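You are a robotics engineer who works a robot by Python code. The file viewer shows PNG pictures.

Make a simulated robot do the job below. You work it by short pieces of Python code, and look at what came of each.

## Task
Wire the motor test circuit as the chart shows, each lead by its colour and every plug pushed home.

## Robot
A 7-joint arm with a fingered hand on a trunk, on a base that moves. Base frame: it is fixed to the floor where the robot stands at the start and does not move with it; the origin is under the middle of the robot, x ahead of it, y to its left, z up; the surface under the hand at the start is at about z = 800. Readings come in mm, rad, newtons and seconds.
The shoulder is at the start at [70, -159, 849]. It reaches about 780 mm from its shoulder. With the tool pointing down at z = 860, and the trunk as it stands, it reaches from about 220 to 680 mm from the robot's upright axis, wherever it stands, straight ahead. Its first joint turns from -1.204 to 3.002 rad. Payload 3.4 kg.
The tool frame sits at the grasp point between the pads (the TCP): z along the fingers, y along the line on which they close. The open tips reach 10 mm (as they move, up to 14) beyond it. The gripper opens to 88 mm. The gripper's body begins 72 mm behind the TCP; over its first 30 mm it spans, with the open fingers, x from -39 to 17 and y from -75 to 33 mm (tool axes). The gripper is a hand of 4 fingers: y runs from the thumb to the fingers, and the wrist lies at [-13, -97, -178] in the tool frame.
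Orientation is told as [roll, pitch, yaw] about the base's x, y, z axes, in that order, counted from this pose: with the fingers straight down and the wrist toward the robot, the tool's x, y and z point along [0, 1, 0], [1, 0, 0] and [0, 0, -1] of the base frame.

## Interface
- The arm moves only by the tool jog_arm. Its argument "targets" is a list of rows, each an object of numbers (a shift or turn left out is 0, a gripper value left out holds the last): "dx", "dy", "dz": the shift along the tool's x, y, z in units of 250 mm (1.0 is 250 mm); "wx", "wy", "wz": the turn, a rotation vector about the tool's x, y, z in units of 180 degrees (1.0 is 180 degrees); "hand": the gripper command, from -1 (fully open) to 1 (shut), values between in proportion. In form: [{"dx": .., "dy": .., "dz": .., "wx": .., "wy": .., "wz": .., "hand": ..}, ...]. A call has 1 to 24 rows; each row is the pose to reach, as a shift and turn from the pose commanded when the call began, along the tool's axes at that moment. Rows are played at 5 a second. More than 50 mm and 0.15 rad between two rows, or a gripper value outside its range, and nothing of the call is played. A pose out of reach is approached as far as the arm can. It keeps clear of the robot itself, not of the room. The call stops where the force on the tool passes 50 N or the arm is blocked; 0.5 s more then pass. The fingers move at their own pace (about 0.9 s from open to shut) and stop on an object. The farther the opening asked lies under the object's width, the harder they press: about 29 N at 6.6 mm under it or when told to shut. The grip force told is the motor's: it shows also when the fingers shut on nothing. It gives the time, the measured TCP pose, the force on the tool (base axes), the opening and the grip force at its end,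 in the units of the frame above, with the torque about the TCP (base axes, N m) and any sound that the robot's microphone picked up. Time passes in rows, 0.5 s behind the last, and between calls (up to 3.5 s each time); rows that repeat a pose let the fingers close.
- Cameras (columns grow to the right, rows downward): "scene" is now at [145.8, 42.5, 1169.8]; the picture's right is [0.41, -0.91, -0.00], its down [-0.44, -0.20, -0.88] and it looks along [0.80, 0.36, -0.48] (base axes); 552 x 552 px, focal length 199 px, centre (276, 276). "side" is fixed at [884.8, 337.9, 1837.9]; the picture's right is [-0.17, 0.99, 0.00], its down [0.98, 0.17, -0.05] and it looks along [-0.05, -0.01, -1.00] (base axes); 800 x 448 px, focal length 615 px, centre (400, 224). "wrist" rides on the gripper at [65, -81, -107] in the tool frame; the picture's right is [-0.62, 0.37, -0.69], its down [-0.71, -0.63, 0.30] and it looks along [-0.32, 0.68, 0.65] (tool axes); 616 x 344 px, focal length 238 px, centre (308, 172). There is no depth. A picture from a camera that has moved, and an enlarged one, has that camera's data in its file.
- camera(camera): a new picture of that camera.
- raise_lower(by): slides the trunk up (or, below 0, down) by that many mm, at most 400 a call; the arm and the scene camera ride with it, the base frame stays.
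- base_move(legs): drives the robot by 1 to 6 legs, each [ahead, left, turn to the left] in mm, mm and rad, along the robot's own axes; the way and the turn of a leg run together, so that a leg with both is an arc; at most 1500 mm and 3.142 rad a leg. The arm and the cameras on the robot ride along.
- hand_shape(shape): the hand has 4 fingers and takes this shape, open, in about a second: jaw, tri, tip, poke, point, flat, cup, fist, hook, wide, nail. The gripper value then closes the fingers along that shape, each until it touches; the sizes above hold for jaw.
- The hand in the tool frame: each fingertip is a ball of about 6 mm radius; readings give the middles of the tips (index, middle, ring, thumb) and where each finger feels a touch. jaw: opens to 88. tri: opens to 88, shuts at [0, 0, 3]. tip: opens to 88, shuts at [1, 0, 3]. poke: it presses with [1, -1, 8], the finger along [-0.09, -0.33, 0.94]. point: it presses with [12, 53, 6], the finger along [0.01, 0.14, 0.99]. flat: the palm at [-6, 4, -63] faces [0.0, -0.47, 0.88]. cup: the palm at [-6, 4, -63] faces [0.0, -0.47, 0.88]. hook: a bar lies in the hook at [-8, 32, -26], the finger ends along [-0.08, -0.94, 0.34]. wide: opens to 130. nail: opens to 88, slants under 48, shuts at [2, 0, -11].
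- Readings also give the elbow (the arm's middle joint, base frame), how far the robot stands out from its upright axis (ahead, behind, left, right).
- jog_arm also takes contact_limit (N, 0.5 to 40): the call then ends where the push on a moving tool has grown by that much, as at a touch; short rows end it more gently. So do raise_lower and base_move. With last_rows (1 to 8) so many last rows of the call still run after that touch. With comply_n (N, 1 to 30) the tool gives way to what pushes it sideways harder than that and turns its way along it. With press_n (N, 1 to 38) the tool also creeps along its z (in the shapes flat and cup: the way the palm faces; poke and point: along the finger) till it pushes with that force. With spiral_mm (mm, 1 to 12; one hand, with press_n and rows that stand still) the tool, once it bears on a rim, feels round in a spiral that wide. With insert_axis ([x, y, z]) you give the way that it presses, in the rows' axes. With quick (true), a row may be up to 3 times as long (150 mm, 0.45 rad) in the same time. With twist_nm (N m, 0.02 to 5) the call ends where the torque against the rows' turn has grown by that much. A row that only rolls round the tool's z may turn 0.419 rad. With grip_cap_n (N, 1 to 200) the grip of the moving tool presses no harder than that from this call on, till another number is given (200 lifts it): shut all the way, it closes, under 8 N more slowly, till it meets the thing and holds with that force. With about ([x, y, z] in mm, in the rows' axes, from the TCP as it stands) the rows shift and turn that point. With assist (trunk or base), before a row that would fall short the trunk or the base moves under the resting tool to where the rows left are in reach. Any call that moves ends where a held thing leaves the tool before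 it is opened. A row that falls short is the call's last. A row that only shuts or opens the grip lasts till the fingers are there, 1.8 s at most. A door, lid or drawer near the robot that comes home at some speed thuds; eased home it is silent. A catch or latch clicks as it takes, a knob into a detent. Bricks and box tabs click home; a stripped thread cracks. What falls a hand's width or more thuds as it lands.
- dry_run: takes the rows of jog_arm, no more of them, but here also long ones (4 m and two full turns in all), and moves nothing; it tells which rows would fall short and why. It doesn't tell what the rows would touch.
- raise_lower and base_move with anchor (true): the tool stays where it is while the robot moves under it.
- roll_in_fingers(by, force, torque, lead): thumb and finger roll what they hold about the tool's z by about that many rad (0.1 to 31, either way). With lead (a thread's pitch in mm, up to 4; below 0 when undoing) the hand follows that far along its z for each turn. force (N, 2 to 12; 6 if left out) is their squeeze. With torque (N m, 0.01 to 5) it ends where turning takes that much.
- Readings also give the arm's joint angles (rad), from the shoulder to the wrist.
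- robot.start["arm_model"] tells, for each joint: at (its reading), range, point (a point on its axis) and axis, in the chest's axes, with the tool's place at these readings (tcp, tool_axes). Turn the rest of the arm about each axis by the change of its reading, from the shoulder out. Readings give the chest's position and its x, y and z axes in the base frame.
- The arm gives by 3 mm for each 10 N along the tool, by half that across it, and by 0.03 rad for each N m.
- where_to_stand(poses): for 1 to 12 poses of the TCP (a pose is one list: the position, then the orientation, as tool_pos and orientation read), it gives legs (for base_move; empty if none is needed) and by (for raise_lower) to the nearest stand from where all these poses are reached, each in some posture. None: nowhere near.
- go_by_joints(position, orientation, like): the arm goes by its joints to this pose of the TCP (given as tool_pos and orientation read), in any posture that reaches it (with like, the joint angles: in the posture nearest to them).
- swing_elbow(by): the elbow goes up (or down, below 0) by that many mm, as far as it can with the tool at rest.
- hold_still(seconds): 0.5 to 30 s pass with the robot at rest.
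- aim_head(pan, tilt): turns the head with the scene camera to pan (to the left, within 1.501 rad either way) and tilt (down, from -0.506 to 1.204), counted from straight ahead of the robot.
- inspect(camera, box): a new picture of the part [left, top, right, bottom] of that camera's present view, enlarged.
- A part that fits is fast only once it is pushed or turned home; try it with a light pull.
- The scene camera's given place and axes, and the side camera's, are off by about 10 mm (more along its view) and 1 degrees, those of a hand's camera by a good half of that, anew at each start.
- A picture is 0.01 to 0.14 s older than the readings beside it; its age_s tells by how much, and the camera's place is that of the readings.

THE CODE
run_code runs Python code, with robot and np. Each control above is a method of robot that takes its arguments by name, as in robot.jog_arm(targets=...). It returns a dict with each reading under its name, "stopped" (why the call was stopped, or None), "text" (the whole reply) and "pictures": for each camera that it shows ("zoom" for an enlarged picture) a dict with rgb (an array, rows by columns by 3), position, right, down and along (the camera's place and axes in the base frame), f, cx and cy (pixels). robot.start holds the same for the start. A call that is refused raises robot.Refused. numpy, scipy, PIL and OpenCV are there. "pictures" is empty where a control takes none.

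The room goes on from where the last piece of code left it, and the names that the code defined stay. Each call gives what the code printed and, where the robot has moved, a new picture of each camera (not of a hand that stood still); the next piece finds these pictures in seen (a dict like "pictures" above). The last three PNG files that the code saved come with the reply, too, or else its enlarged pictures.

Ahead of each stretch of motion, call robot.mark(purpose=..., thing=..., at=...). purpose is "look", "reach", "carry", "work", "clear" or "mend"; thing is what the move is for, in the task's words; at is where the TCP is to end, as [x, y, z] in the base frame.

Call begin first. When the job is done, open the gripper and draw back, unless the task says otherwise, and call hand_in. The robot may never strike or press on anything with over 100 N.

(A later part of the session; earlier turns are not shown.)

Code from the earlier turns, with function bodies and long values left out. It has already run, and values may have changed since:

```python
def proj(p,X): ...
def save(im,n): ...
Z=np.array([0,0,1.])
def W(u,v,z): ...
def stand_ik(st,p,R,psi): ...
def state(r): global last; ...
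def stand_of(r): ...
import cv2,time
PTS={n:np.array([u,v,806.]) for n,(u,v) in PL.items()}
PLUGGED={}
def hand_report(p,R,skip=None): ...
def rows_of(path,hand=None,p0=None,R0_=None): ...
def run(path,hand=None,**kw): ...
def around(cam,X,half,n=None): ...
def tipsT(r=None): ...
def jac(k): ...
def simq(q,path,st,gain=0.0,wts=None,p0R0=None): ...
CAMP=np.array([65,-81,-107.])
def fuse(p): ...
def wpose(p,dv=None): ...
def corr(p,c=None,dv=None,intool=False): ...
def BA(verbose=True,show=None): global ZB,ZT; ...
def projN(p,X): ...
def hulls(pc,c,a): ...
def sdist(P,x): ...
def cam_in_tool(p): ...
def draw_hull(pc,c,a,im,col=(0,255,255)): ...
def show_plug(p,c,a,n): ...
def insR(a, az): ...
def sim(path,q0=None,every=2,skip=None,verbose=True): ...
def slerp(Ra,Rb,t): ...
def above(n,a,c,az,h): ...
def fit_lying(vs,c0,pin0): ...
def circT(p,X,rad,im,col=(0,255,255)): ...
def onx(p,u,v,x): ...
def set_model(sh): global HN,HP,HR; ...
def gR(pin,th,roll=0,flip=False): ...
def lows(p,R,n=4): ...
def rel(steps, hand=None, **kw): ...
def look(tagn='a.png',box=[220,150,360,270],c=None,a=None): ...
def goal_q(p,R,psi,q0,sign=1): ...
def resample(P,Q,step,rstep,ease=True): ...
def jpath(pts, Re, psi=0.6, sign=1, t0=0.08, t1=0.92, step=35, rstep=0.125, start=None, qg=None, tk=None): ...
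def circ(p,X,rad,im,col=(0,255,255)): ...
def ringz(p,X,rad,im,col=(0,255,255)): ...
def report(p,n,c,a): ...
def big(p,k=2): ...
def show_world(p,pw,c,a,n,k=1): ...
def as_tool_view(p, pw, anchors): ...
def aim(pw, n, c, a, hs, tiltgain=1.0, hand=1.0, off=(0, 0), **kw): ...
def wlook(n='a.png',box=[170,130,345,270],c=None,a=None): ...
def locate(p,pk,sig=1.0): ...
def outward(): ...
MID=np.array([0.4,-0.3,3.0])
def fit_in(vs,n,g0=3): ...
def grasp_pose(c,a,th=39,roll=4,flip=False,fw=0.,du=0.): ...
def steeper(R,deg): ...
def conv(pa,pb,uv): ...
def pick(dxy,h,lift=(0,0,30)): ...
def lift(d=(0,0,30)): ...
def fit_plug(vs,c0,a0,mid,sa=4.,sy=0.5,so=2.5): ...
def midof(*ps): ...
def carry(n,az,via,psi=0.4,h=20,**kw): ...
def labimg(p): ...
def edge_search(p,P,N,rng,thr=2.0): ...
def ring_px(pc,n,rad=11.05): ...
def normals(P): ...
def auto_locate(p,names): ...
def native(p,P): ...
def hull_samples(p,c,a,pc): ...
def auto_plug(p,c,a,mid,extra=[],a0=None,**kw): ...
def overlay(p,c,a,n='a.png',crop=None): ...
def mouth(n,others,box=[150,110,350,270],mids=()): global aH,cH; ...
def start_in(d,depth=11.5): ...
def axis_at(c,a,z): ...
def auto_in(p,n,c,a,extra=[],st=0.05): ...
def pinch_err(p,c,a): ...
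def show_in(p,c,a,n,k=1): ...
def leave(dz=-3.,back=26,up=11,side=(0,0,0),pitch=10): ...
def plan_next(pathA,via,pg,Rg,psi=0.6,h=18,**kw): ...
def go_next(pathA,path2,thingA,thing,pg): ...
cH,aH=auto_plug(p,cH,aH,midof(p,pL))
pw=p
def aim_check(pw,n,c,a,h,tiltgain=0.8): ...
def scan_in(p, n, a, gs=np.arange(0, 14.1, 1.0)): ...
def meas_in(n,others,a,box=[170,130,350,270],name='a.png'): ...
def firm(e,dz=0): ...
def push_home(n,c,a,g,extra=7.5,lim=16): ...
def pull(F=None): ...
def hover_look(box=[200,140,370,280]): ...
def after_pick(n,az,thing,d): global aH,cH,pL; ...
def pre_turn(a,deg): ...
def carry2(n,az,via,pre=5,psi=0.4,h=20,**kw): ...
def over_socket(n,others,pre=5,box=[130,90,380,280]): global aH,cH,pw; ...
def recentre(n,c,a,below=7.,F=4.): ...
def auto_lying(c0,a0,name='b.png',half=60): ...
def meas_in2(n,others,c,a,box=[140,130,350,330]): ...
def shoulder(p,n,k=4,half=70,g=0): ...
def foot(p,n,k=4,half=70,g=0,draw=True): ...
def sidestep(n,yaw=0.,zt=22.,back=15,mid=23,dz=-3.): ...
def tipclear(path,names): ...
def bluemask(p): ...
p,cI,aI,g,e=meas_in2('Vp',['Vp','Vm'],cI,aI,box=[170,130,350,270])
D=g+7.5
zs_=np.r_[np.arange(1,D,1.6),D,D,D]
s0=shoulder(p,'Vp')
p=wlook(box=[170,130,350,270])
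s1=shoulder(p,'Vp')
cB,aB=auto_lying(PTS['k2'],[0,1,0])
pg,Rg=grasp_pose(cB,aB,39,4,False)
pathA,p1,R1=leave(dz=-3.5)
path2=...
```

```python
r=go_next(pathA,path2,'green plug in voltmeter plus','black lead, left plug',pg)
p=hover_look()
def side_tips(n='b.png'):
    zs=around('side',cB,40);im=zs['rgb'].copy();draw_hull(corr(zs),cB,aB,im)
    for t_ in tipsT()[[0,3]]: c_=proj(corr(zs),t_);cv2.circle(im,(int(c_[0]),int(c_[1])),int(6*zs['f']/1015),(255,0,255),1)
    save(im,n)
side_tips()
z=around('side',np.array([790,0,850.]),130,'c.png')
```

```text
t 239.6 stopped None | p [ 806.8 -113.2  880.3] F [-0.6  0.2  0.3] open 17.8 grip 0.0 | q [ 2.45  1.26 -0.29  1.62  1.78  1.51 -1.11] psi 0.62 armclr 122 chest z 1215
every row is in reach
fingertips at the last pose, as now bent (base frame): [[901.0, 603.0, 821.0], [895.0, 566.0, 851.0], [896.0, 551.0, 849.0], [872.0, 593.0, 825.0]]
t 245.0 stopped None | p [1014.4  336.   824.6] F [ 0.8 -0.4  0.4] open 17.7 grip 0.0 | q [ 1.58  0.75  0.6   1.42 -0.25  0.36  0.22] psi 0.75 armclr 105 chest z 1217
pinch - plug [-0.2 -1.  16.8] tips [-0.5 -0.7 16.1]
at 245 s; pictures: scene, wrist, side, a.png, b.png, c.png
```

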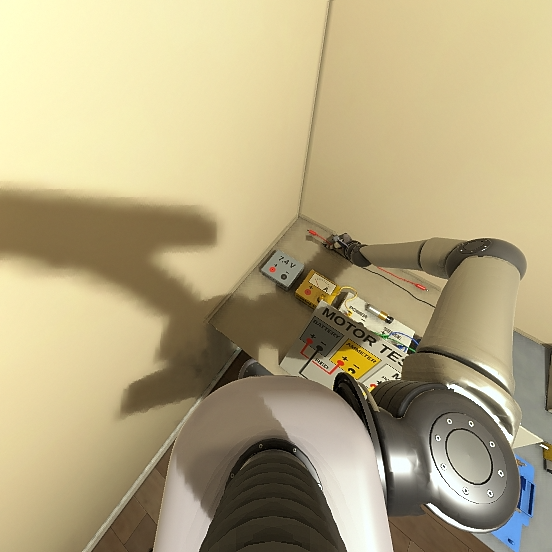

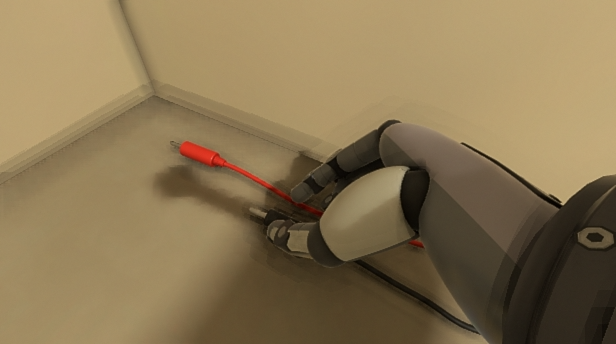

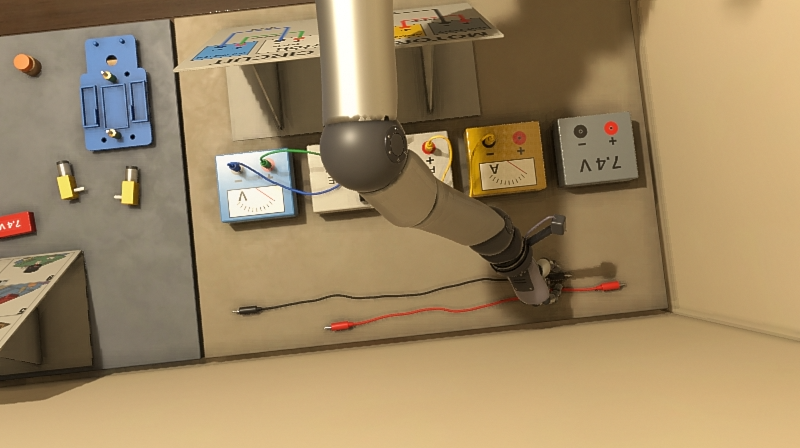

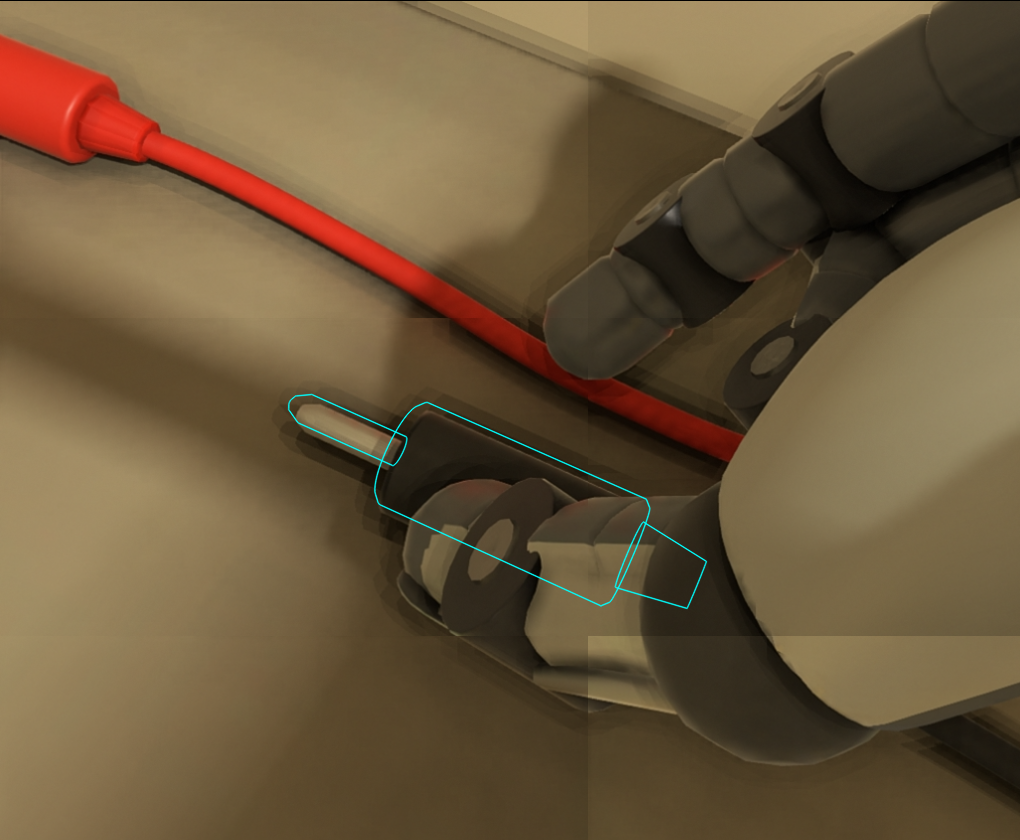

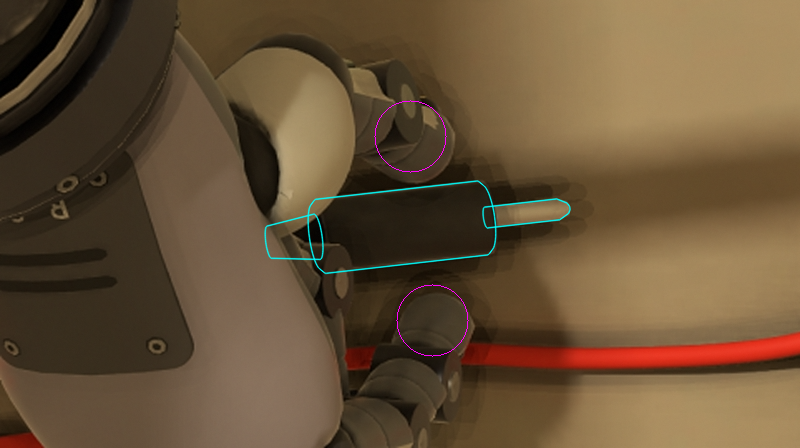

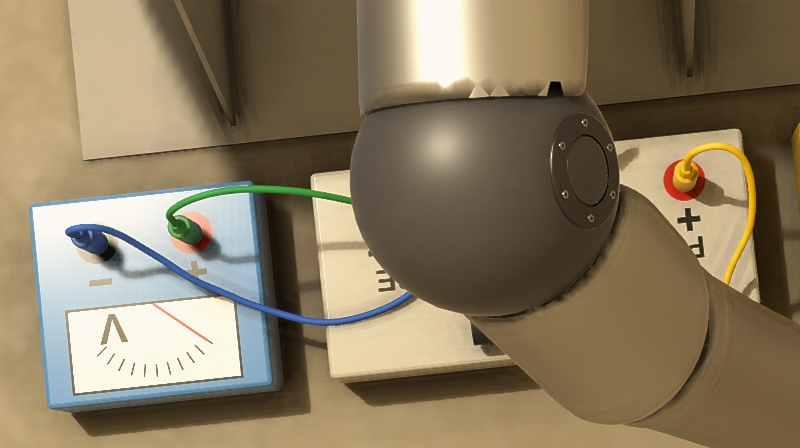

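```python
robot.mark(purpose='reach',thing='black lead, left plug',at=list(W(*pg)))
ok=pick((-1.2,0.2),16.3);print(ok)
if ok: after_pick('Bm',10,'black lead, left plug to battery minus',(-8,0,30))
```

```text
t 247.4 stopped stopped in row 10: the force on the tool changed by as much as was asked; the commanded pose now lies on the row's line, as far along as the tool got | p [1014.5  336.2  811.9] F [ 0.2 -0.3  1.7] open 18.4 grip 0.0 | q [ 1.52  0.74  0.64  1.37 -0.29  0.36  0.24] psi 0.76 armclr 98 chest z 1217
    touch : [[-3.4, 15.8, 9.1], None, None, None]
    stopped in row 10 : the force on the tool changed by as much as was asked; the commanded pose now lies on the row's line, as far along as the tool got
   tips [-0.2, 14.8, 2.8] [0.6, -15.7, 1.6] [[1029.1, 337.9, 808.5], [998.8, 337.6, 812.2]]
t 249.4 stopped None | p [1013.9  336.2  810.5] F [0.9 0.3 3.2] open 7.8 grip 5.3 | q [ 1.52  0.74  0.65  1.37 -0.29  0.36  0.24] psi 0.76 armclr 98 chest z 1218
    mean force : [0.59, 0.1, 2.63]
    touch : [[-0.8, 6.2, 5.3], None, None, [-0.7, -5.4, 3.5]]
   tips [1.1, 9.2, 2.9] [0.2, -10.7, 3.2] [[1023.0, 338.9, 808.3], [1003.1, 338.3, 808.9]]
True
t 251.0 stopped None | p [1005.9  337.1  838.5] F [-0.6 -1.1 -0.5] open 7.8 grip 3.0 | q [ 1.65  0.76  0.56  1.5  -0.2   0.39  0.19] psi 0.74 armclr 111 chest z 1217
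    touch : [[0.1, 6.0, 4.1], None, None, [-0.5, -6.9, 3.3]]
   tips [1.3, 9.9, 3.2] [-0.1, -10.9, 2.4] [[1015.6, 340.1, 836.1], [994.9, 338.4, 837.4]]
c [-1.    0.36  5.16] a [ 0.779 -0.044  0.626] tip [21.   -0.88 22.85] sd [0.31 0.57 0.82] [1.  0.7] rms 0.63 change 2.6 deg out,y,along [2.8 0.9 0.2]
at 251 s; pictures: scene, wrist, side, a.png
```

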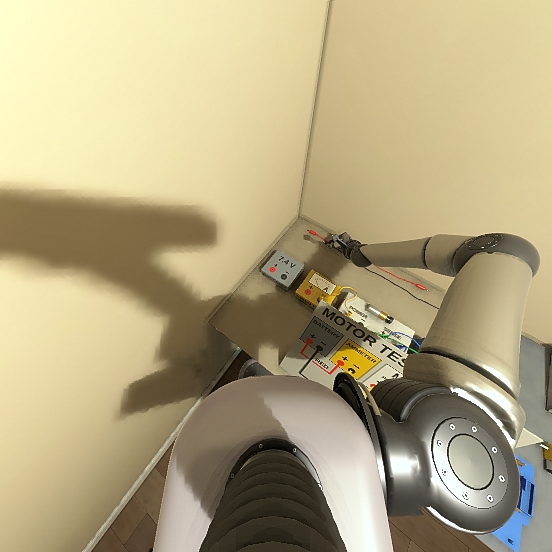

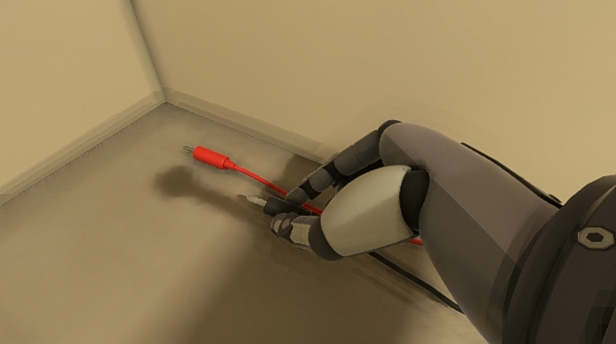

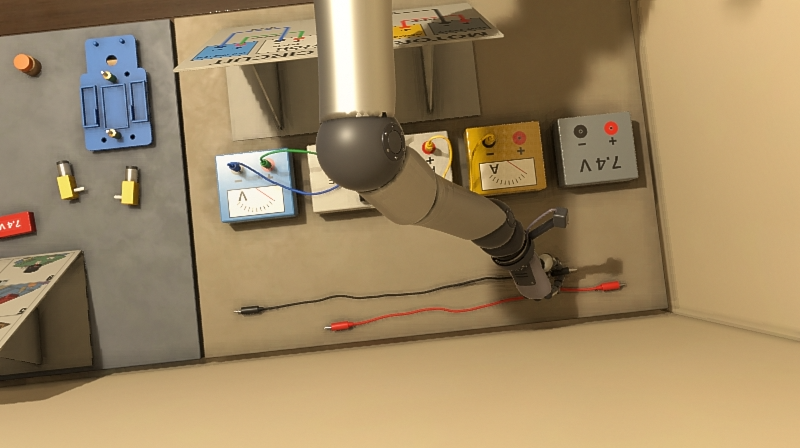

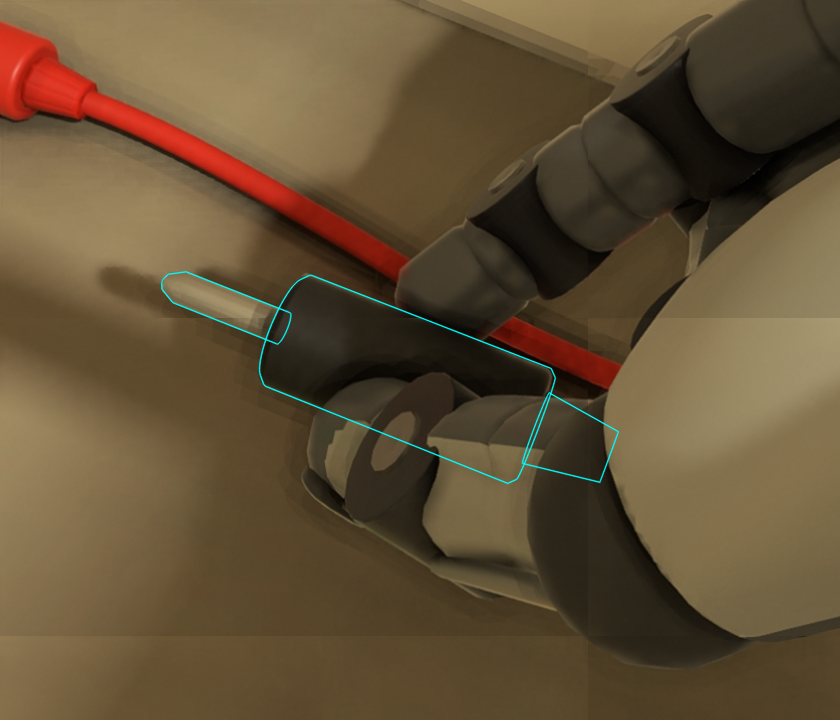

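```python
aP=pre_turn(aH,0)
for az in (-20,-10,0,10,20):
  for psi in (0.2,0.5):
    pe,Re=above('Bm',aP,cH,az,20)
    path=jpath([np.array([960,345,900.]),np.array([880,370,935.]),pe+np.array([22,-8,24]),pe],Re,rstep=0.125,psi=psi,t0=0.03,t1=0.9)
    print(az,psi,end=' ')
    if path is None: print(None);continue
    sim(path,verbose=False)
```

```text
-20 0.2 n 33 min arm 79 env 48 low 42 lim 0.33 | max err 0.1 dq 0.10 end [ 1.74  0.08  0.07  1.15 -2.52  1.48 -0.63] psi 0.09 arm 108 env 112 wrist low 47 DIP
-20 0.5 None
-10 0.2 n 35 min arm 62 env 48 low 36 lim 0.29 | max err 0.1 dq 0.09 end [ 1.67  0.    0.01  0.98 -2.57  1.64 -0.67] psi 0.01 arm 100 env 104 wrist low 47 DIP
-10 0.5 None
0 0.2 n 36 min arm 48 env 48 low 30 lim 0.16 | max err 0.1 dq 0.09 end [ 1.58 -0.08 -0.06  0.79 -2.6   1.79 -0.72] psi -0.07 arm 95 env 99 wrist low 47 DIP
0 0.5 None
10 0.2 None
10 0.5 None
20 0.2 None
20 0.5 None
at 251 s; pictures: none, as the robot has not moved
```

```python
st=stand_of(last)
for n in('Bm','Bp','Ap','Pm'):
    for az in(-50,-35,-20,0,20,40):
        pe,Re=above(n,aH,cH,az,-12);o_=[]
        for psi in(-0.2,0.1,0.4,0.7,1.0):
            s_=[(q,c) for q,c in stand_ik(st,pe,Re,psi) if q[5]>0]
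            if s_: q,c=s_[0];o_.append('%.1f:q2 %.1f q5 %.2f q6 %.2f q7 %.1f c%d'%(psi,q[1],q[4],q[5],q[6],c))
        print(n,az,'env %d %s low %d %s'%hand_report(pe,Re),' | '.join(o_))
```

```text
Bm -50 env 136 DIP low 15 DIP -0.2:q2 -0.0 q5 -1.84 q6 1.30 q7 -0.9 c117 | 0.1:q2 0.2 q5 -2.09 q6 1.12 q7 -0.8 c131 | 0.4:q2 0.4 q5 -2.39 q6 0.96 q7 -0.6 c124 | 0.7:q2 0.6 q5 -2.75 q6 0.85 q7 -0.4 c114
Bm -35 env 132 thIP low 15 DIP -0.2:q2 -0.0 q5 -2.08 q6 1.42 q7 -0.8 c124 | 0.1:q2 0.1 q5 -2.34 q6 1.28 q7 -0.7 c124 | 0.4:q2 0.3 q5 -2.64 q6 1.17 q7 -0.5 c118
Bm -20 env 112 wrist low 15 DIP -0.2:q2 -0.1 q5 -2.27 q6 1.58 q7 -0.7 c108 | 0.1:q2 0.1 q5 -2.54 q6 1.48 q7 -0.6 c108 | 0.4:q2 0.2 q5 -2.81 q6 1.41 q7 -0.5 c106
Bm 0 env 99 wrist low 15 DIP -0.2:q2 -0.1 q5 -2.47 q6 1.84 q7 -0.7 c72 | 0.1:q2 -0.0 q5 -2.74 q6 1.80 q7 -0.6 c76 | 1.0:q2 0.2 q5 2.74 q6 1.80 q7 -0.4 c59
Bm 20 env 40 wrist low 15 DIP 
Bm 40 env -10 wrist low 15 DIP 
Bp -50 env 86 DIP low 15 DIP -0.2:q2 -0.1 q5 -1.78 q6 1.30 q7 -0.7 c113 | 0.1:q2 0.1 q5 -2.03 q6 1.13 q7 -0.7 c125 | 0.4:q2 0.3 q5 -2.33 q6 0.97 q7 -0.5 c121 | 0.7:q2 0.4 q5 -2.68 q6 0.86 q7 -0.4 c109
Bp -35 env 82 thIP low 15 DIP -0.2:q2 -0.1 q5 -2.01 q6 1.45 q7 -0.6 c116 | 0.1:q2 0.0 q5 -2.29 q6 1.32 q7 -0.6 c116 | 0.4:q2 0.2 q5 -2.58 q6 1.22 q7 -0.4 c110
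Bp -20 env 74 thIP low 15 DIP -0.2:q2 -0.1 q5 -2.20 q6 1.65 q7 -0.6 c89 | 0.1:q2 -0.0 q5 -2.47 q6 1.57 q7 -0.5 c93 | 0.4:q2 0.1 q5 -2.76 q6 1.51 q7 -0.4 c89
Bp 0 env 48 wrist low 15 DIP 
Bp 20 env -9 wrist low 15 DIP 
Bp 40 env -60 wrist low 15 DIP 
Ap -50 env 94 palm4 low 5 palm4 -0.2:q2 0.2 q5 -2.03 q6 1.28 q7 -1.0 c133 | 0.1:q2 0.4 q5 -2.29 q6 1.10 q7 -0.9 c132 | 0.4:q2 0.7 q5 -2.59 q6 0.96 q7 -0.7 c128
Ap -35 env 99 iMCP low 2 iMCP -0.2:q2 0.2 q5 -2.25 q6 1.37 q7 -1.0 c129 | 0.1:q2 0.4 q5 -2.51 q6 1.23 q7 -0.8 c129 | 0.4:q2 0.6 q5 -2.80 q6 1.14 q7 -0.6 c124 | 1.0:q2 0.9 q5 2.84 q6 1.13 q7 -0.2 c95
Ap -20 env 107 PIP low 0 iMCP -0.2:q2 0.1 q5 -2.43 q6 1.48 q7 -1.0 c108 | 0.1:q2 0.3 q5 -2.69 q6 1.38 q7 -0.8 c108 | 1.0:q2 0.8 q5 2.75 q6 1.36 q7 -0.3 c91
Ap 0 env 101 wrist low -2 PIP -0.2:q2 0.0 q5 -2.65 q6 1.62 q7 -1.0 c97 | 1.0:q2 0.6 q5 2.61 q6 1.63 q7 -0.4 c85
Ap 20 env 110 wrist low 5 PIP -0.2:q2 -0.1 q5 -2.85 q6 1.72 q7 -1.1 c105 | 0.7:q2 0.3 q5 2.69 q6 1.76 q7 -0.7 c92 | 1.0:q2 0.4 q5 2.45 q6 1.83 q7 -0.6 c78
Ap 40 env 89 wrist low 15 DIP 0.4:q2 0.1 q5 2.73 q6 1.80 q7 -1.0 c85 | 0.7:q2 0.2 q5 2.49 q6 1.86 q7 -0.9 c85 | 1.0:q2 0.3 q5 2.25 q6 1.95 q7 -0.8 c72
Pm -50 env 82 DIP low 6 palm4 -0.2:q2 0.8 q5 -2.56 q6 1.29 q7 -1.1 c131 | 0.1:q2 1.0 q5 -2.83 q6 1.20 q7 -0.9 c133 | 0.7:q2 1.4 q5 2.86 q6 1.19 q7 -0.5 c95 | 1.0:q2 1.6 q5 2.58 q6 1.28 q7 -0.3 c57
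Pm -35 env 88 DIP low 6 palm4 -0.2:q2 0.7 q5 -2.71 q6 1.35 q7 -1.2 c129 | 0.7:q2 1.3 q5 2.76 q6 1.33 q7 -0.5 c118 | 1.0:q2 1.5 q5 2.50 q6 1.43 q7 -0.3 c81
Pm -20 env 95 DIP low 5 thMCP -0.2:q2 0.6 q5 -2.85 q6 1.39 q7 -1.2 c109 | 0.7:q2 1.2 q5 2.65 q6 1.45 q7 -0.6 c109 | 1.0:q2 1.3 q5 2.41 q6 1.56 q7 -0.4 c90
Pm 0 env 102 wrist low 5 thMCP 0.4:q2 0.8 q5 2.73 q6 1.46 q7 -0.9 c98 | 0.7:q2 1.0 q5 2.49 q6 1.55 q7 -0.7 c98 | 1.0:q2 1.2 q5 2.27 q6 1.69 q7 -0.5 c92
Pm 20 env 97 thIP low 9 thMCP 0.1:q2 0.5 q5 2.81 q6 1.40 q7 -1.1 c107 | 0.4:q2 0.7 q5 2.56 q6 1.48 q7 -0.9 c107 | 0.7:q2 0.9 q5 2.33 q6 1.61 q7 -0.8 c107 | 1.0:q2 1.0 q5 2.11 q6 1.77 q7 -0.7 c94
Pm 40 env 88 thIP low 12 thIP 0.1:q2 0.3 q5 2.62 q6 1.34 q7 -1.1 c130 | 0.4:q2 0.5 q5 2.38 q6 1.47 q7 -1.0 c124 | 0.7:q2 0.7 q5 2.15 q6 1.62 q7 -0.9 c114 | 1.0:q2 0.9 q5 1.94 q6 1.80 q7 -0.8 c95
at 251 s; pictures: none, as the robot has not moved
```

```python
PL0=dict(PLUGGED);PLUGGED['Bm']='k'
for th in(33,39,45,50,55):
    a_=np.array([np.cos(np.radians(th)),0,np.sin(np.radians(th))]);c_=MID+3*np.array([-a_[2],0,a_[0]])
    pg_,Rg_=grasp_pose(PTS['r2'],np.array([0,1.,0]),th,4,False);print('theta',th,'grasp lows',[(n,float(v)) for n,v in lows(pg_+Z*1.5,Rg_,3)],'env %d %s'%hand_report(pg_,Rg_)[:2])
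    for az in(-110,-90,-75,-60,-45,-30,-15):
        pe,Re=above('Bp',a_,c_,az,-12);o_=[]
        for psi in(0.1,0.5):
            s_=[(q,c) for q,c in stand_ik(st,pe,Re,psi) if q[5]>0]
            if s_: q,c=s_[0];o_.append('%.1f:q5 %.2f q6 %.2f q7 %.1f c%d'%(psi,q[4],q[5],q[6],c))
        print('  ',az,'env %d'%hand_report(pe,Re)[0],[(n,float(v)) for n,v in lows(pe,Re,2)],' | '.join(o_))
PLUGGED.clear();PLUGGED.update(PL0)
```

```text
theta 33 grasp lows [('DIP', 7.1), ('thIP', 15.3), ('ring2', 19.1)] env 8 PIP
   -110 env 47 [('thMCP', 0.1), ('thpp', 0.5)] 0.1:q5 -0.47 q6 1.22 q7 -1.3 c18 | 0.5:q5 -0.57 q6 1.05 q7 -1.7 c25
   -90 env 71 [('thMCP', -11.1), ('thpp', -0.6)] 0.1:q5 -1.03 q6 1.07 q7 -1.3 c55 | 0.5:q5 -1.17 q6 0.79 q7 -1.5 c68
   -75 env 78 [('thMCP', -1.3), ('cam', 4.0)] 0.1:q5 -1.45 q6 1.03 q7 -1.1 c88 | 0.5:q5 -1.72 q6 0.73 q7 -1.1 c100
   -60 env 84 [('cam', 4.0), ('palm2', 4.4)] 0.1:q5 -1.83 q6 1.08 q7 -0.9 c113 | 0.5:q5 -2.21 q6 0.84 q7 -0.8 c119
   -45 env 86 [('palm4', 0.8), ('iMCP', 4.5)] 0.1:q5 -2.13 q6 1.23 q7 -0.8 c120 | 0.5:q5 -2.53 q6 1.07 q7 -0.6 c110
   -30 env 79 [('iMCP', -4.0), ('mid', 3.8)] 0.1:q5 -2.35 q6 1.45 q7 -0.7 c103 | 0.5:q5 -2.74 q6 1.35 q7 -0.5 c96
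   -15 env 71 [('PIP', -2.4), ('iMCP', 1.0)] 0.1:q5 -2.51 q6 1.77 q7 -0.6 c59
theta 39 grasp lows [('DIP', 6.6), ('thIP', 14.2), ('ring2', 14.9)] env 9 PIP
   -110 env 48 [('thpp', 1.7), ('thMCP', 1.8)] 0.1:q5 -0.45 q6 1.11 q7 -1.3 c21 | 0.5:q5 -0.50 q6 0.95 q7 -1.6 c24
   -90 env 69 [('thMCP', -7.3), ('thpp', 0.5)] 0.1:q5 -1.00 q6 0.98 q7 -1.2 c56 | 0.5:q5 -1.11 q6 0.70 q7 -1.4 c64
   -75 env 76 [('thMCP', -0.0), ('thpp', 8.1)] 0.1:q5 -1.43 q6 0.94 q7 -1.0 c87 | 0.5:q5 -1.70 q6 0.65 q7 -1.0 c97
   -60 env 83 [('palm2', 8.4), ('palm4', 9.7)] 0.1:q5 -1.83 q6 1.00 q7 -0.8 c113 | 0.5:q5 -2.22 q6 0.76 q7 -0.6 c123
   -45 env 86 [('palm4', 4.3), ('iMCP', 8.7)] 0.1:q5 -2.14 q6 1.15 q7 -0.7 c127 | 0.5:q5 -2.56 q6 0.98 q7 -0.5 c117
   -30 env 79 [('iMCP', -0.2), ('palm4', 6.4)] 0.1:q5 -2.37 q6 1.36 q7 -0.6 c114 | 0.5:q5 -2.77 q6 1.25 q7 -0.4 c105
   -15 env 72 [('PIP', 0.7), ('iMCP', 0.7)] 0.1:q5 -2.55 q6 1.62 q7 -0.5 c85
theta 45 grasp lows [('DIP', 6.0), ('ring2', 10.6), ('thIP', 13.0)] env 9 PIP
   -110 env 51 [('thpp', 3.3), ('thMCP', 4.2)] 0.1:q5 -0.43 q6 0.99 q7 -1.1 c27 | 0.5:q5 -0.43 q6 0.85 q7 -1.5 c27
   -90 env 67 [('thMCP', -3.3), ('thpp', 1.8)] 0.1:q5 -0.98 q6 0.89 q7 -1.1 c56 | 0.5:q5 -1.05 q6 0.62 q7 -1.3 c63
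   -75 env 74 [('thMCP', 2.0), ('thpp', 8.6)] 0.1:q5 -1.43 q6 0.86 q7 -0.9 c87 | 0.5:q5 -1.69 q6 0.56 q7 -0.9 c94
   -60 env 81 [('thMCP', 11.9), ('palm2', 13.1)] 0.1:q5 -1.83 q6 0.93 q7 -0.7 c112 | 0.5:q5 -2.24 q6 0.68 q7 -0.5 c120
   -45 env 87 [('palm4', 9.0), ('palm2', 14.0)] 0.1:q5 -2.15 q6 1.07 q7 -0.5 c129 | 0.5:q5 -2.59 q6 0.90 q7 -0.3 c122
   -30 env 80 [('iMCP', 5.1), ('palm4', 9.0)] 0.1:q5 -2.39 q6 1.27 q7 -0.5 c122 | 0.5:q5 -2.80 q6 1.16 q7 -0.3 c113
   -15 env 72 [('iMCP', 2.6), ('PIP', 4.4)] 0.1:q5 -2.57 q6 1.50 q7 -0.5 c85
theta 50 grasp lows [('DIP', 5.5), ('ring2', 6.9), ('ring', 9.5)] env 9 PIP
   -110 env 55 [('thpp', 4.9), ('thMCP', 6.5)] 0.1:q5 -0.41 q6 0.90 q7 -1.1 c34 | 0.5:q5 -0.36 q6 0.77 q7 -1.5 c32
   -90 env 66 [('thMCP', -0.0), ('thpp', 3.2)] 0.1:q5 -0.97 q6 0.81 q7 -0.9 c59 | 0.5:q5 -1.00 q6 0.54 q7 -1.2 c64
   -75 env 72 [('thMCP', 4.0), ('thpp', 9.1)] 0.1:q5 -1.42 q6 0.79 q7 -0.8 c88 | 0.5:q5 -1.68 q6 0.49 q7 -0.8 c93
   -60 env 79 [('thMCP', 12.7), ('DIP', 15.5)] 0.1:q5 -1.83 q6 0.86 q7 -0.6 c112 | 0.5:q5 -2.26 q6 0.61 q7 -0.4 c119
   -45 env 85 [('palm4', 13.7), ('DIP', 15.5)] 0.1:q5 -2.16 q6 1.01 q7 -0.4 c129 | 0.5:q5 -2.61 q6 0.83 q7 -0.2 c126
   -30 env 80 [('iMCP', 10.2), ('palm4', 12.2)] 0.1:q5 -2.40 q6 1.20 q7 -0.4 c118 | 0.5:q5 -2.82 q6 1.09 q7 -0.2 c118
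   -15 env 73 [('iMCP', 5.8), ('PIP', 8.2)] 0.1:q5 -2.58 q6 1.42 q7 -0.4 c83
theta 55 grasp lows [('ring2', 3.1), ('DIP', 4.9), ('ring', 5.1)] env 9 PIP
   -110 env 52 [('thpp', 6.7), ('thIP', 8.9)] 0.1:q5 -0.39 q6 0.81 q7 -1.0 c41 | 0.5:q5 -0.29 q6 0.70 q7 -1.4 c39
   -90 env 64 [('thMCP', 3.1), ('thpp', 4.7)] 0.1:q5 -0.96 q6 0.74 q7 -0.8 c63 | 0.5:q5 -0.94 q6 0.48 q7 -1.2 c66
   -75 env 70 [('thMCP', 6.1), ('thpp', 9.7)] 0.1:q5 -1.42 q6 0.73 q7 -0.6 c88 | 0.5:q5 -1.67 q6 0.43 q7 -0.7 c93
   -60 env 77 [('thMCP', 13.6), ('DIP', 16.0)] 0.1:q5 -1.84 q6 0.80 q7 -0.5 c112 | 0.5:q5 -2.29 q6 0.55 q7 -0.2 c118
   -45 env 81 [('DIP', 16.0), ('palm4', 18.8)] 0.1:q5 -2.16 q6 0.95 q7 -0.3 c129 | 0.5:q5 -2.64 q6 0.77 q7 -0.1 c129
   -30 env 81 [('iMCP', 15.9), ('DIP', 16.0)] 0.1:q5 -2.41 q6 1.13 q7 -0.3 c113 | 0.5:q5 -2.84 q6 1.02 q7 -0.1 c113
   -15 env 74 [('iMCP', 10.1), ('PIP', 12.5)] 0.1:q5 -2.59 q6 1.34 q7 -0.3 c80
at 251 s; pictures: none, as the robot has not moved
```

```python
aP=pre_turn(aH,0);pe,Re=above('Bm',aP,cH,-38,20)
for psi in(0.15,0.35):
    path=jpath([np.array([955,350,895.]),np.array([880,385,935.]),pe+np.array([18,0,30]),pe],Re,rstep=0.135,psi=psi,t0=0.03,t1=0.93)
    sim(path,every=2,verbose=psi==0.35)
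for pp,RR in path[::3]: print((RR@aH).round(2),'outward az %.0f'%np.degrees(np.arctan2(RR[1,2],RR[0,2])),'thumb side',(-RR[:,1]).round(2))
```

```text
n 29 min arm 116 env 50 low 45 lim 0.50 | max err 0.1 dq 0.10 end [ 1.84  0.19  0.1   1.44 -2.36  1.22 -0.64] psi 0.16 arm 134 env 133 thIP low 47 DIP
0 [999. 338. 849.] [ 1.7   0.76  0.52  1.55 -0.18  0.42  0.16] psi 0.73 arm 116 env 50 PIP low 45 DIP lim 0.96 err 0.0 dq 0.00
2 [981. 342. 870.] [ 1.78  0.77  0.46  1.68 -0.3   0.53  0.04] psi 0.73 arm 122 env 69 PIP low 71 thIP lim 0.83 err 0.1 dq 0.07
4 [967. 346. 885.] [ 1.83  0.78  0.42  1.76 -0.46  0.61 -0.07] psi 0.72 arm 126 env 88 PIP low 82 thIP lim 0.75 err 0.1 dq 0.08
6 [955. 350. 895.] [ 1.86  0.78  0.39  1.81 -0.63  0.66 -0.17] psi 0.70 arm 128 env 102 ring low 80 thIP lim 0.71 err 0.1 dq 0.09
8 [942. 355. 905.] [ 1.88  0.79  0.35  1.83 -0.82  0.71 -0.25] psi 0.68 arm 129 env 118 ring low 79 thIP lim 0.68 err 0.1 dq 0.10
10 [930. 362. 914.] [ 1.9   0.78  0.32  1.84 -1.02  0.74 -0.31] psi 0.66 arm 131 env 135 ring low 64 cam lim 0.67 err 0.1 dq 0.10
12 [917. 369. 923.] [ 1.92  0.76  0.29  1.83 -1.23  0.77 -0.34] psi 0.62 arm 132 env 137 cam low 54 cam lim 0.69 err 0.1 dq 0.11
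14 [905. 376. 929.] [ 1.94  0.72  0.25  1.8  -1.44  0.81 -0.35] psi 0.57 arm 133 env 133 DIP low 52 cam lim 0.72 err 0.1 dq 0.10
16 [891. 382. 934.] [ 1.95  0.66  0.22  1.75 -1.64  0.88 -0.36] psi 0.50 arm 135 env 129 DIP low 58 cam lim 0.76 err 0.1 dq 0.10
18 [877. 386. 935.] [ 1.95  0.6   0.18  1.7  -1.82  0.96 -0.38] psi 0.43 arm 136 env 129 DIP low 69 cam lim 0.82 err 0.1 dq 0.09
20 [860. 389. 934.] [ 1.94  0.52  0.16  1.64 -1.98  1.03 -0.42] psi 0.37 arm 134 env 130 DIP low 69 cam lim 0.88 err 0.1 dq 0.08
22 [840. 392. 931.] [ 1.94  0.44  0.14  1.58 -2.13  1.1  -0.47] psi 0.32 arm 126 env 130 wrist low 72 cam lim 0.73 err 0.1 dq 0.07
24 [818. 394. 927.] [ 1.93  0.35  0.13  1.53 -2.27  1.16 -0.52] psi 0.27 arm 124 env 128 wrist low 77 cam lim 0.59 err 0.1 dq 0.07
26 [797. 395. 916.] [ 1.9   0.25  0.13  1.46 -2.4   1.22 -0.57] psi 0.22 arm 125 env 129 wrist low 72 DIP lim 0.46 err 0.1 dq 0.07
28 [785. 395. 891.] [ 1.83  0.23  0.14  1.44 -2.41  1.2  -0.61] psi 0.22 arm 134 env 133 thIP low 47 DIP lim 0.45 err 0.0 dq 0.03
n 29 min arm 116 env 50 low 45 lim 0.45 | max err 0.1 dq 0.11 end [ 1.83  0.23  0.14  1.44 -2.41  1.2  -0.61] psi 0.22 arm 134 env 133 thIP low 47 DIP
[-0.06  1.   -0.  ] outward az 95 thumb side [-1.   -0.02  0.06]
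[-0.3   0.94 -0.15] outward az 88 thumb side [-0.94 -0.28 -0.19]
[-0.47  0.82 -0.32] outward az 77 thumb side [-0.75 -0.53 -0.4 ]
[-0.56  0.66 -0.5 ] outward az 66 thumb side [-0.45 -0.72 -0.53]
[-0.57  0.47 -0.67] outward az 62 thumb side [-0.08 -0.82 -0.57]
[-0.5   0.3  -0.81] outward az 64 thumb side [ 0.3  -0.79 -0.54]
[-0.39  0.16 -0.91] outward az 71 thumb side [ 0.64 -0.63 -0.44]
[-0.24  0.07 -0.97] outward az 81 thumb side [ 0.88 -0.37 -0.29]
[-0.1   0.02 -1.  ] outward az 94 thumb side [ 0.99 -0.03 -0.14]
[-0.  0. -1.] outward az 106 thumb side [ 0.97  0.24 -0.04]
at 251 s; pictures: none, as the robot has not moved
```

```python
path=jpath([np.array([925,392,905.]),np.array([828,452,958.]),np.array([792,418,945.]),pe+np.array([1,2,24]),pe],Re,rstep=0.135,step=38,psi=0.3,t0=0.08,t1=0.95,tk=[0.2,0.45,0.72,0.9,1.0])
sim(path,every=2)
for pp,RR in path[::3]: print(pp.round(0),(RR@aH).round(2),'cam',(pp+RR@CAMP).round(0),'dist to k1 %.0f'%np.linalg.norm(pp-np.array([1013,-152,806])))
```

```text
0 [995. 345. 848.] [ 1.7   0.73  0.52  1.56 -0.14  0.43  0.17] psi 0.73 arm 116 env 53 PIP low 45 DIP lim 0.96 err 0.0 dq 0.00
2 [950. 375. 887.] [ 1.87  0.65  0.43  1.79 -0.05  0.6   0.06] psi 0.70 arm 129 env 99 PIP low 74 thIP lim 0.73 err 0.1 dq 0.10
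4 [918. 396. 909.] [ 1.94  0.56  0.4   1.91 -0.1   0.74 -0.05] psi 0.66 arm 101 env 107 wrist low 72 thIP lim 0.61 err 0.1 dq 0.06
6 [890. 416. 928.] [ 1.99  0.47  0.38  1.99 -0.16  0.85 -0.16] psi 0.62 arm 77 env 81 wrist low 82 thIP lim 0.52 err 0.1 dq 0.06
8 [864. 434. 943.] [ 2.03  0.39  0.36  2.04 -0.24  0.93 -0.27] psi 0.57 arm 59 env 63 wrist low 95 thIP lim 0.47 err 0.1 dq 0.05
10 [843. 447. 954.] [ 2.05  0.32  0.34  2.07 -0.36  0.99 -0.37] psi 0.51 arm 49 env 53 wrist low 103 thIP lim 0.44 err 0.1 dq 0.06
12 [828. 452. 958.] [ 2.06  0.27  0.29  2.08 -0.52  1.02 -0.45] psi 0.44 arm 48 env 52 wrist low 106 thIP lim 0.43 err 0.1 dq 0.09
14 [819. 450. 957.] [ 2.07  0.25  0.22  2.07 -0.73  1.06 -0.51] psi 0.36 arm 54 env 58 wrist low 105 thIP lim 0.44 err 0.1 dq 0.10
16 [810. 444. 956.] [ 2.07  0.22  0.15  2.04 -0.94  1.09 -0.56] psi 0.28 arm 65 env 65 DIP low 88 cam lim 0.47 err 0.1 dq 0.11
18 [803. 436. 953.] [ 2.06  0.19  0.08  2.   -1.16  1.13 -0.6 ] psi 0.18 arm 81 env 76 DIP low 61 cam lim 0.52 err 0.1 dq 0.11
20 [796. 427. 949.] [ 2.06  0.15  0.01  1.93 -1.38  1.18 -0.63] psi 0.09 arm 99 env 89 DIP low 46 cam lim 0.55 err 0.1 dq 0.11
22 [792. 418. 945.] [ 2.04  0.1  -0.05  1.84 -1.58  1.24 -0.66] psi 0.00 arm 117 env 102 DIP low 50 cam lim 0.50 err 0.1 dq 0.10
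24 [789. 409. 937.] [ 2.01  0.05 -0.1   1.74 -1.76  1.3  -0.7 ] psi -0.08 arm 133 env 117 DIP low 68 cam lim 0.45 err 0.1 dq 0.09
26 [786. 399. 923.] [ 1.95  0.   -0.14  1.6  -1.93  1.37 -0.74] psi -0.14 arm 141 env 132 DIP low 71 cam lim 0.40 err 0.1 dq 0.08
28 [785. 395. 902.] [ 1.87 -0.04 -0.17  1.46 -2.05  1.41 -0.78] psi -0.19 arm 134 env 133 thIP low 58 DIP lim 0.36 err 0.1 dq 0.06
29 [785. 395. 891.] [ 1.83 -0.04 -0.16  1.44 -2.05  1.4  -0.78] psi -0.19 arm 134 env 133 thIP low 47 DIP lim 0.36 err 0.0 dq 0.03
n 30 min arm 47 env 51 low 45 lim 0.36 | max err 0.1 dq 0.13 end [ 1.83 -0.04 -0.16  1.44 -2.05  1.4  -0.78] psi -0.19 arm 134 env 133 thIP low 47 DIP
[995. 345. 848.] [-0.05  1.    0.  ] cam [924. 328. 978.] dist to k1 499
[933. 387. 899.] [-0.22  0.97 -0.09] cam [ 842.  364. 1015.] dist to k1 552
[890. 416. 928.] [-0.41  0.87 -0.26] cam [ 778.  377. 1019.] dist to k1 594
[853. 441. 949.] [-0.53  0.72 -0.44] cam [ 735.  376. 1013.] dist to k1 631
[828. 452. 958.] [-0.57  0.54 -0.62] cam [720. 356. 994.] dist to k1 650
[814. 447. 957.] [-0.53  0.37 -0.76] cam [732. 324. 971.] dist to k1 649
[803. 436. 953.] [-0.43  0.21 -0.88] cam [760. 293. 953.] dist to k1 641
[794. 422. 947.] [-0.3   0.1  -0.95] cam [801. 273. 943.] dist to k1 631
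[789. 409. 937.] [-0.15  0.03 -0.99] cam [846. 271. 937.] dist to k1 618
[785. 397. 913.] [-0.02  0.   -1.  ] cam [887. 288. 923.] dist to k1 603
at 251 s; pictures: none, as the robot has not moved
```

```python
t=robot.dry_run(targets=rows_of(path[::2]+[path[-1]]))['text'];print(t[:200])
if 'every row is in reach' in t:
    robot.mark(purpose='carry',thing='black lead, left plug to battery minus',at=list(W(*(pe-Z*20))))
    r=run(path,hand=1.0)
    d,ax=over_socket('Bm',['Bp'],pre=3)
```

```text
every row is in reach
fingertips at the last pose, as now bent (base frame): [[640.0, 587.0, 888.0], [669.0, 565.0, 925.0], [669.0, 570.0, 938.0], [659.0, 597.0, 889.0]]
t 254.5 stopped None | p [818.8 448.6 957.5] F [0.5 0.2 0.6] open 7.8 grip 2.2 | q [ 2.07  0.26  0.22  2.08 -0.73  1.06 -0.52] psi 0.37 armclr 54 chest z 1216
    touch : [[-0.2, 6.2, 4.8], None, None, [0.4, -6.2, 3.7]]
t 258.4 stopped None | p [785.9 393.5 889.7] F [-0.7 -0.6 -0.4] open 7.9 grip 2.9 | q [ 1.84 -0.04 -0.17  1.45 -2.05  1.4  -0.79] psi -0.20 armclr 135 chest z 1216
    touch : [[-0.7, 5.1, 5.3], None, None, [-0.9, -5.9, 3.8]]
view fix [0.05 0.01 0.01] [-0.2  -0.08  0.85] inliers 96 of 96
c [-1.46  0.31  7.83] a [0.886 0.035 0.462] tip [23.57  1.3  20.88] sd [0.29 0.54 0.78] [1.2 0.8] rms 0.47 change 9.4 deg out,y,along [5.3 0.9 0.2]
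pin tip - socket [-0.95 -4.56 17.77] axis [-0.027 -0.209 -0.977]
-9 [('DIP', np.float64(16.3)), ('thIP', np.float64(19.9)), ('cam', np.float64(23.6)), ('PIP', np.float64(24.6))]
at 259 s; pictures: scene, wrist, side, a.png
```

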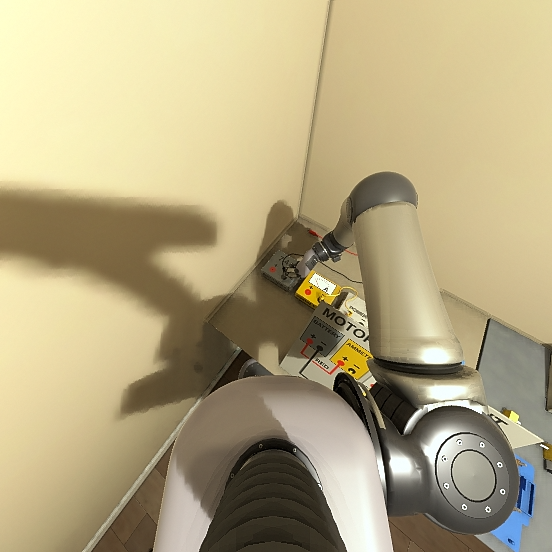

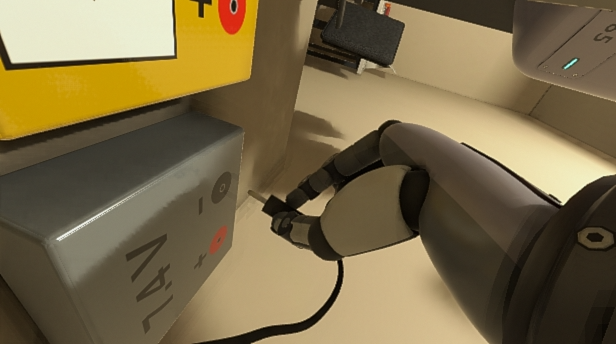

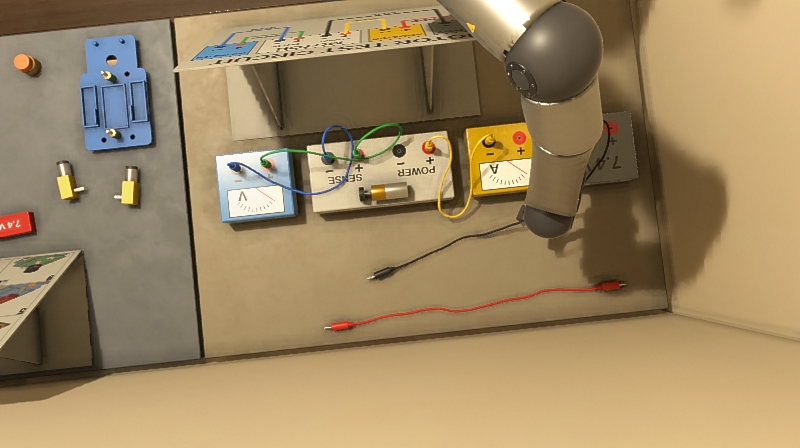

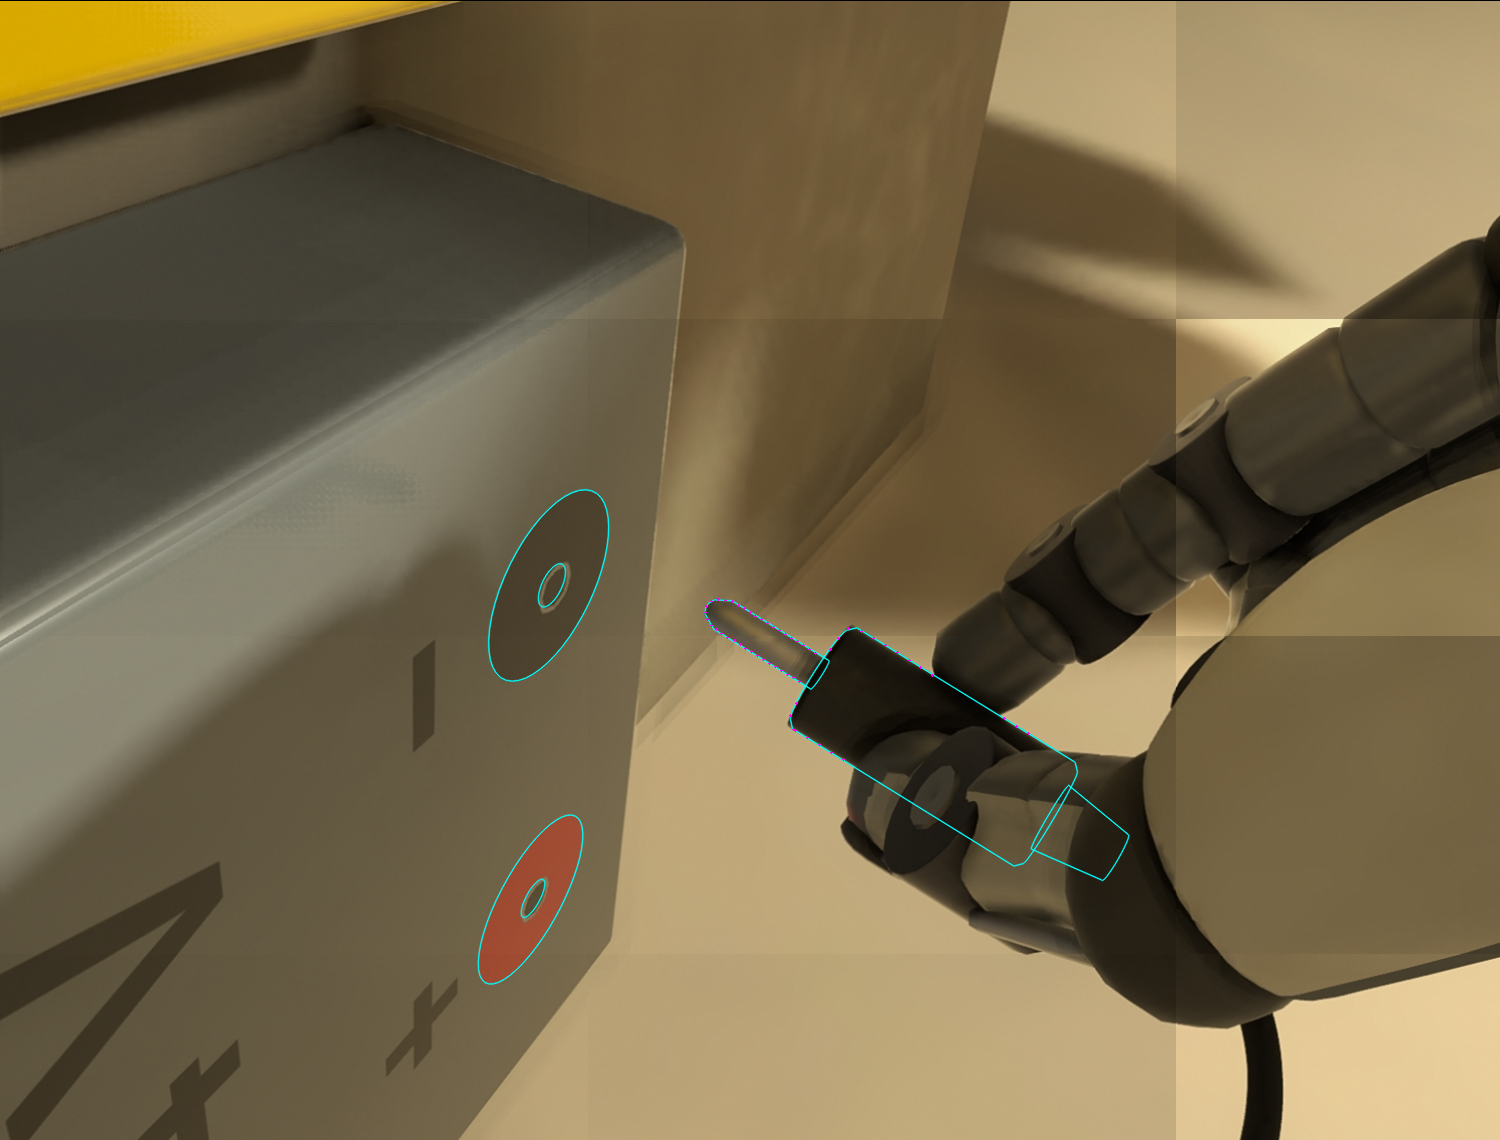

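```python
r=aim(pw,'Bm',cH,aH,[16,12.5,8,4.5,3,2.4],tiltgain=0.8)
p,d,ax=mouth('Bm',['Bp'],box=[150,110,350,290],mids=(pw,))
```

```text
t 260.6 stopped stopped in row 6: the held thing left the tool; the commanded pose is now the measured one | p [784.7 394.4 874.8] F [-0.5 -0.4  0.1] open 0.0 grip 2.6 | q [ 1.76  0.03 -0.13  1.42 -2.02  1.4  -0.98] psi -0.14 armclr 128 chest z 1216
    stopped in row 6 : the held thing left the tool; the commanded pose is now the measured one
   tips [0.5, 4.2, 2.1] [-0.8, -6.4, 2.5]
view fix [ 0.04  0.   -0.01] [0.56 0.17 0.4 ] inliers 46 of 96
c [-0.63 -0.42  6.33] a [0.889 0.044 0.457] tip [24.47  0.83 19.22] sd [0.3  0.52 0.81] [1.4 1. ] rms 0.71 change 0.6 deg out,y,along [3.7 0.4 0.7]
pin tip - socket [ 1.26 -0.8   3.09] axis [-0.011 -0.049 -0.999]
at 261 s; pictures: scene, wrist, side, a.png
```

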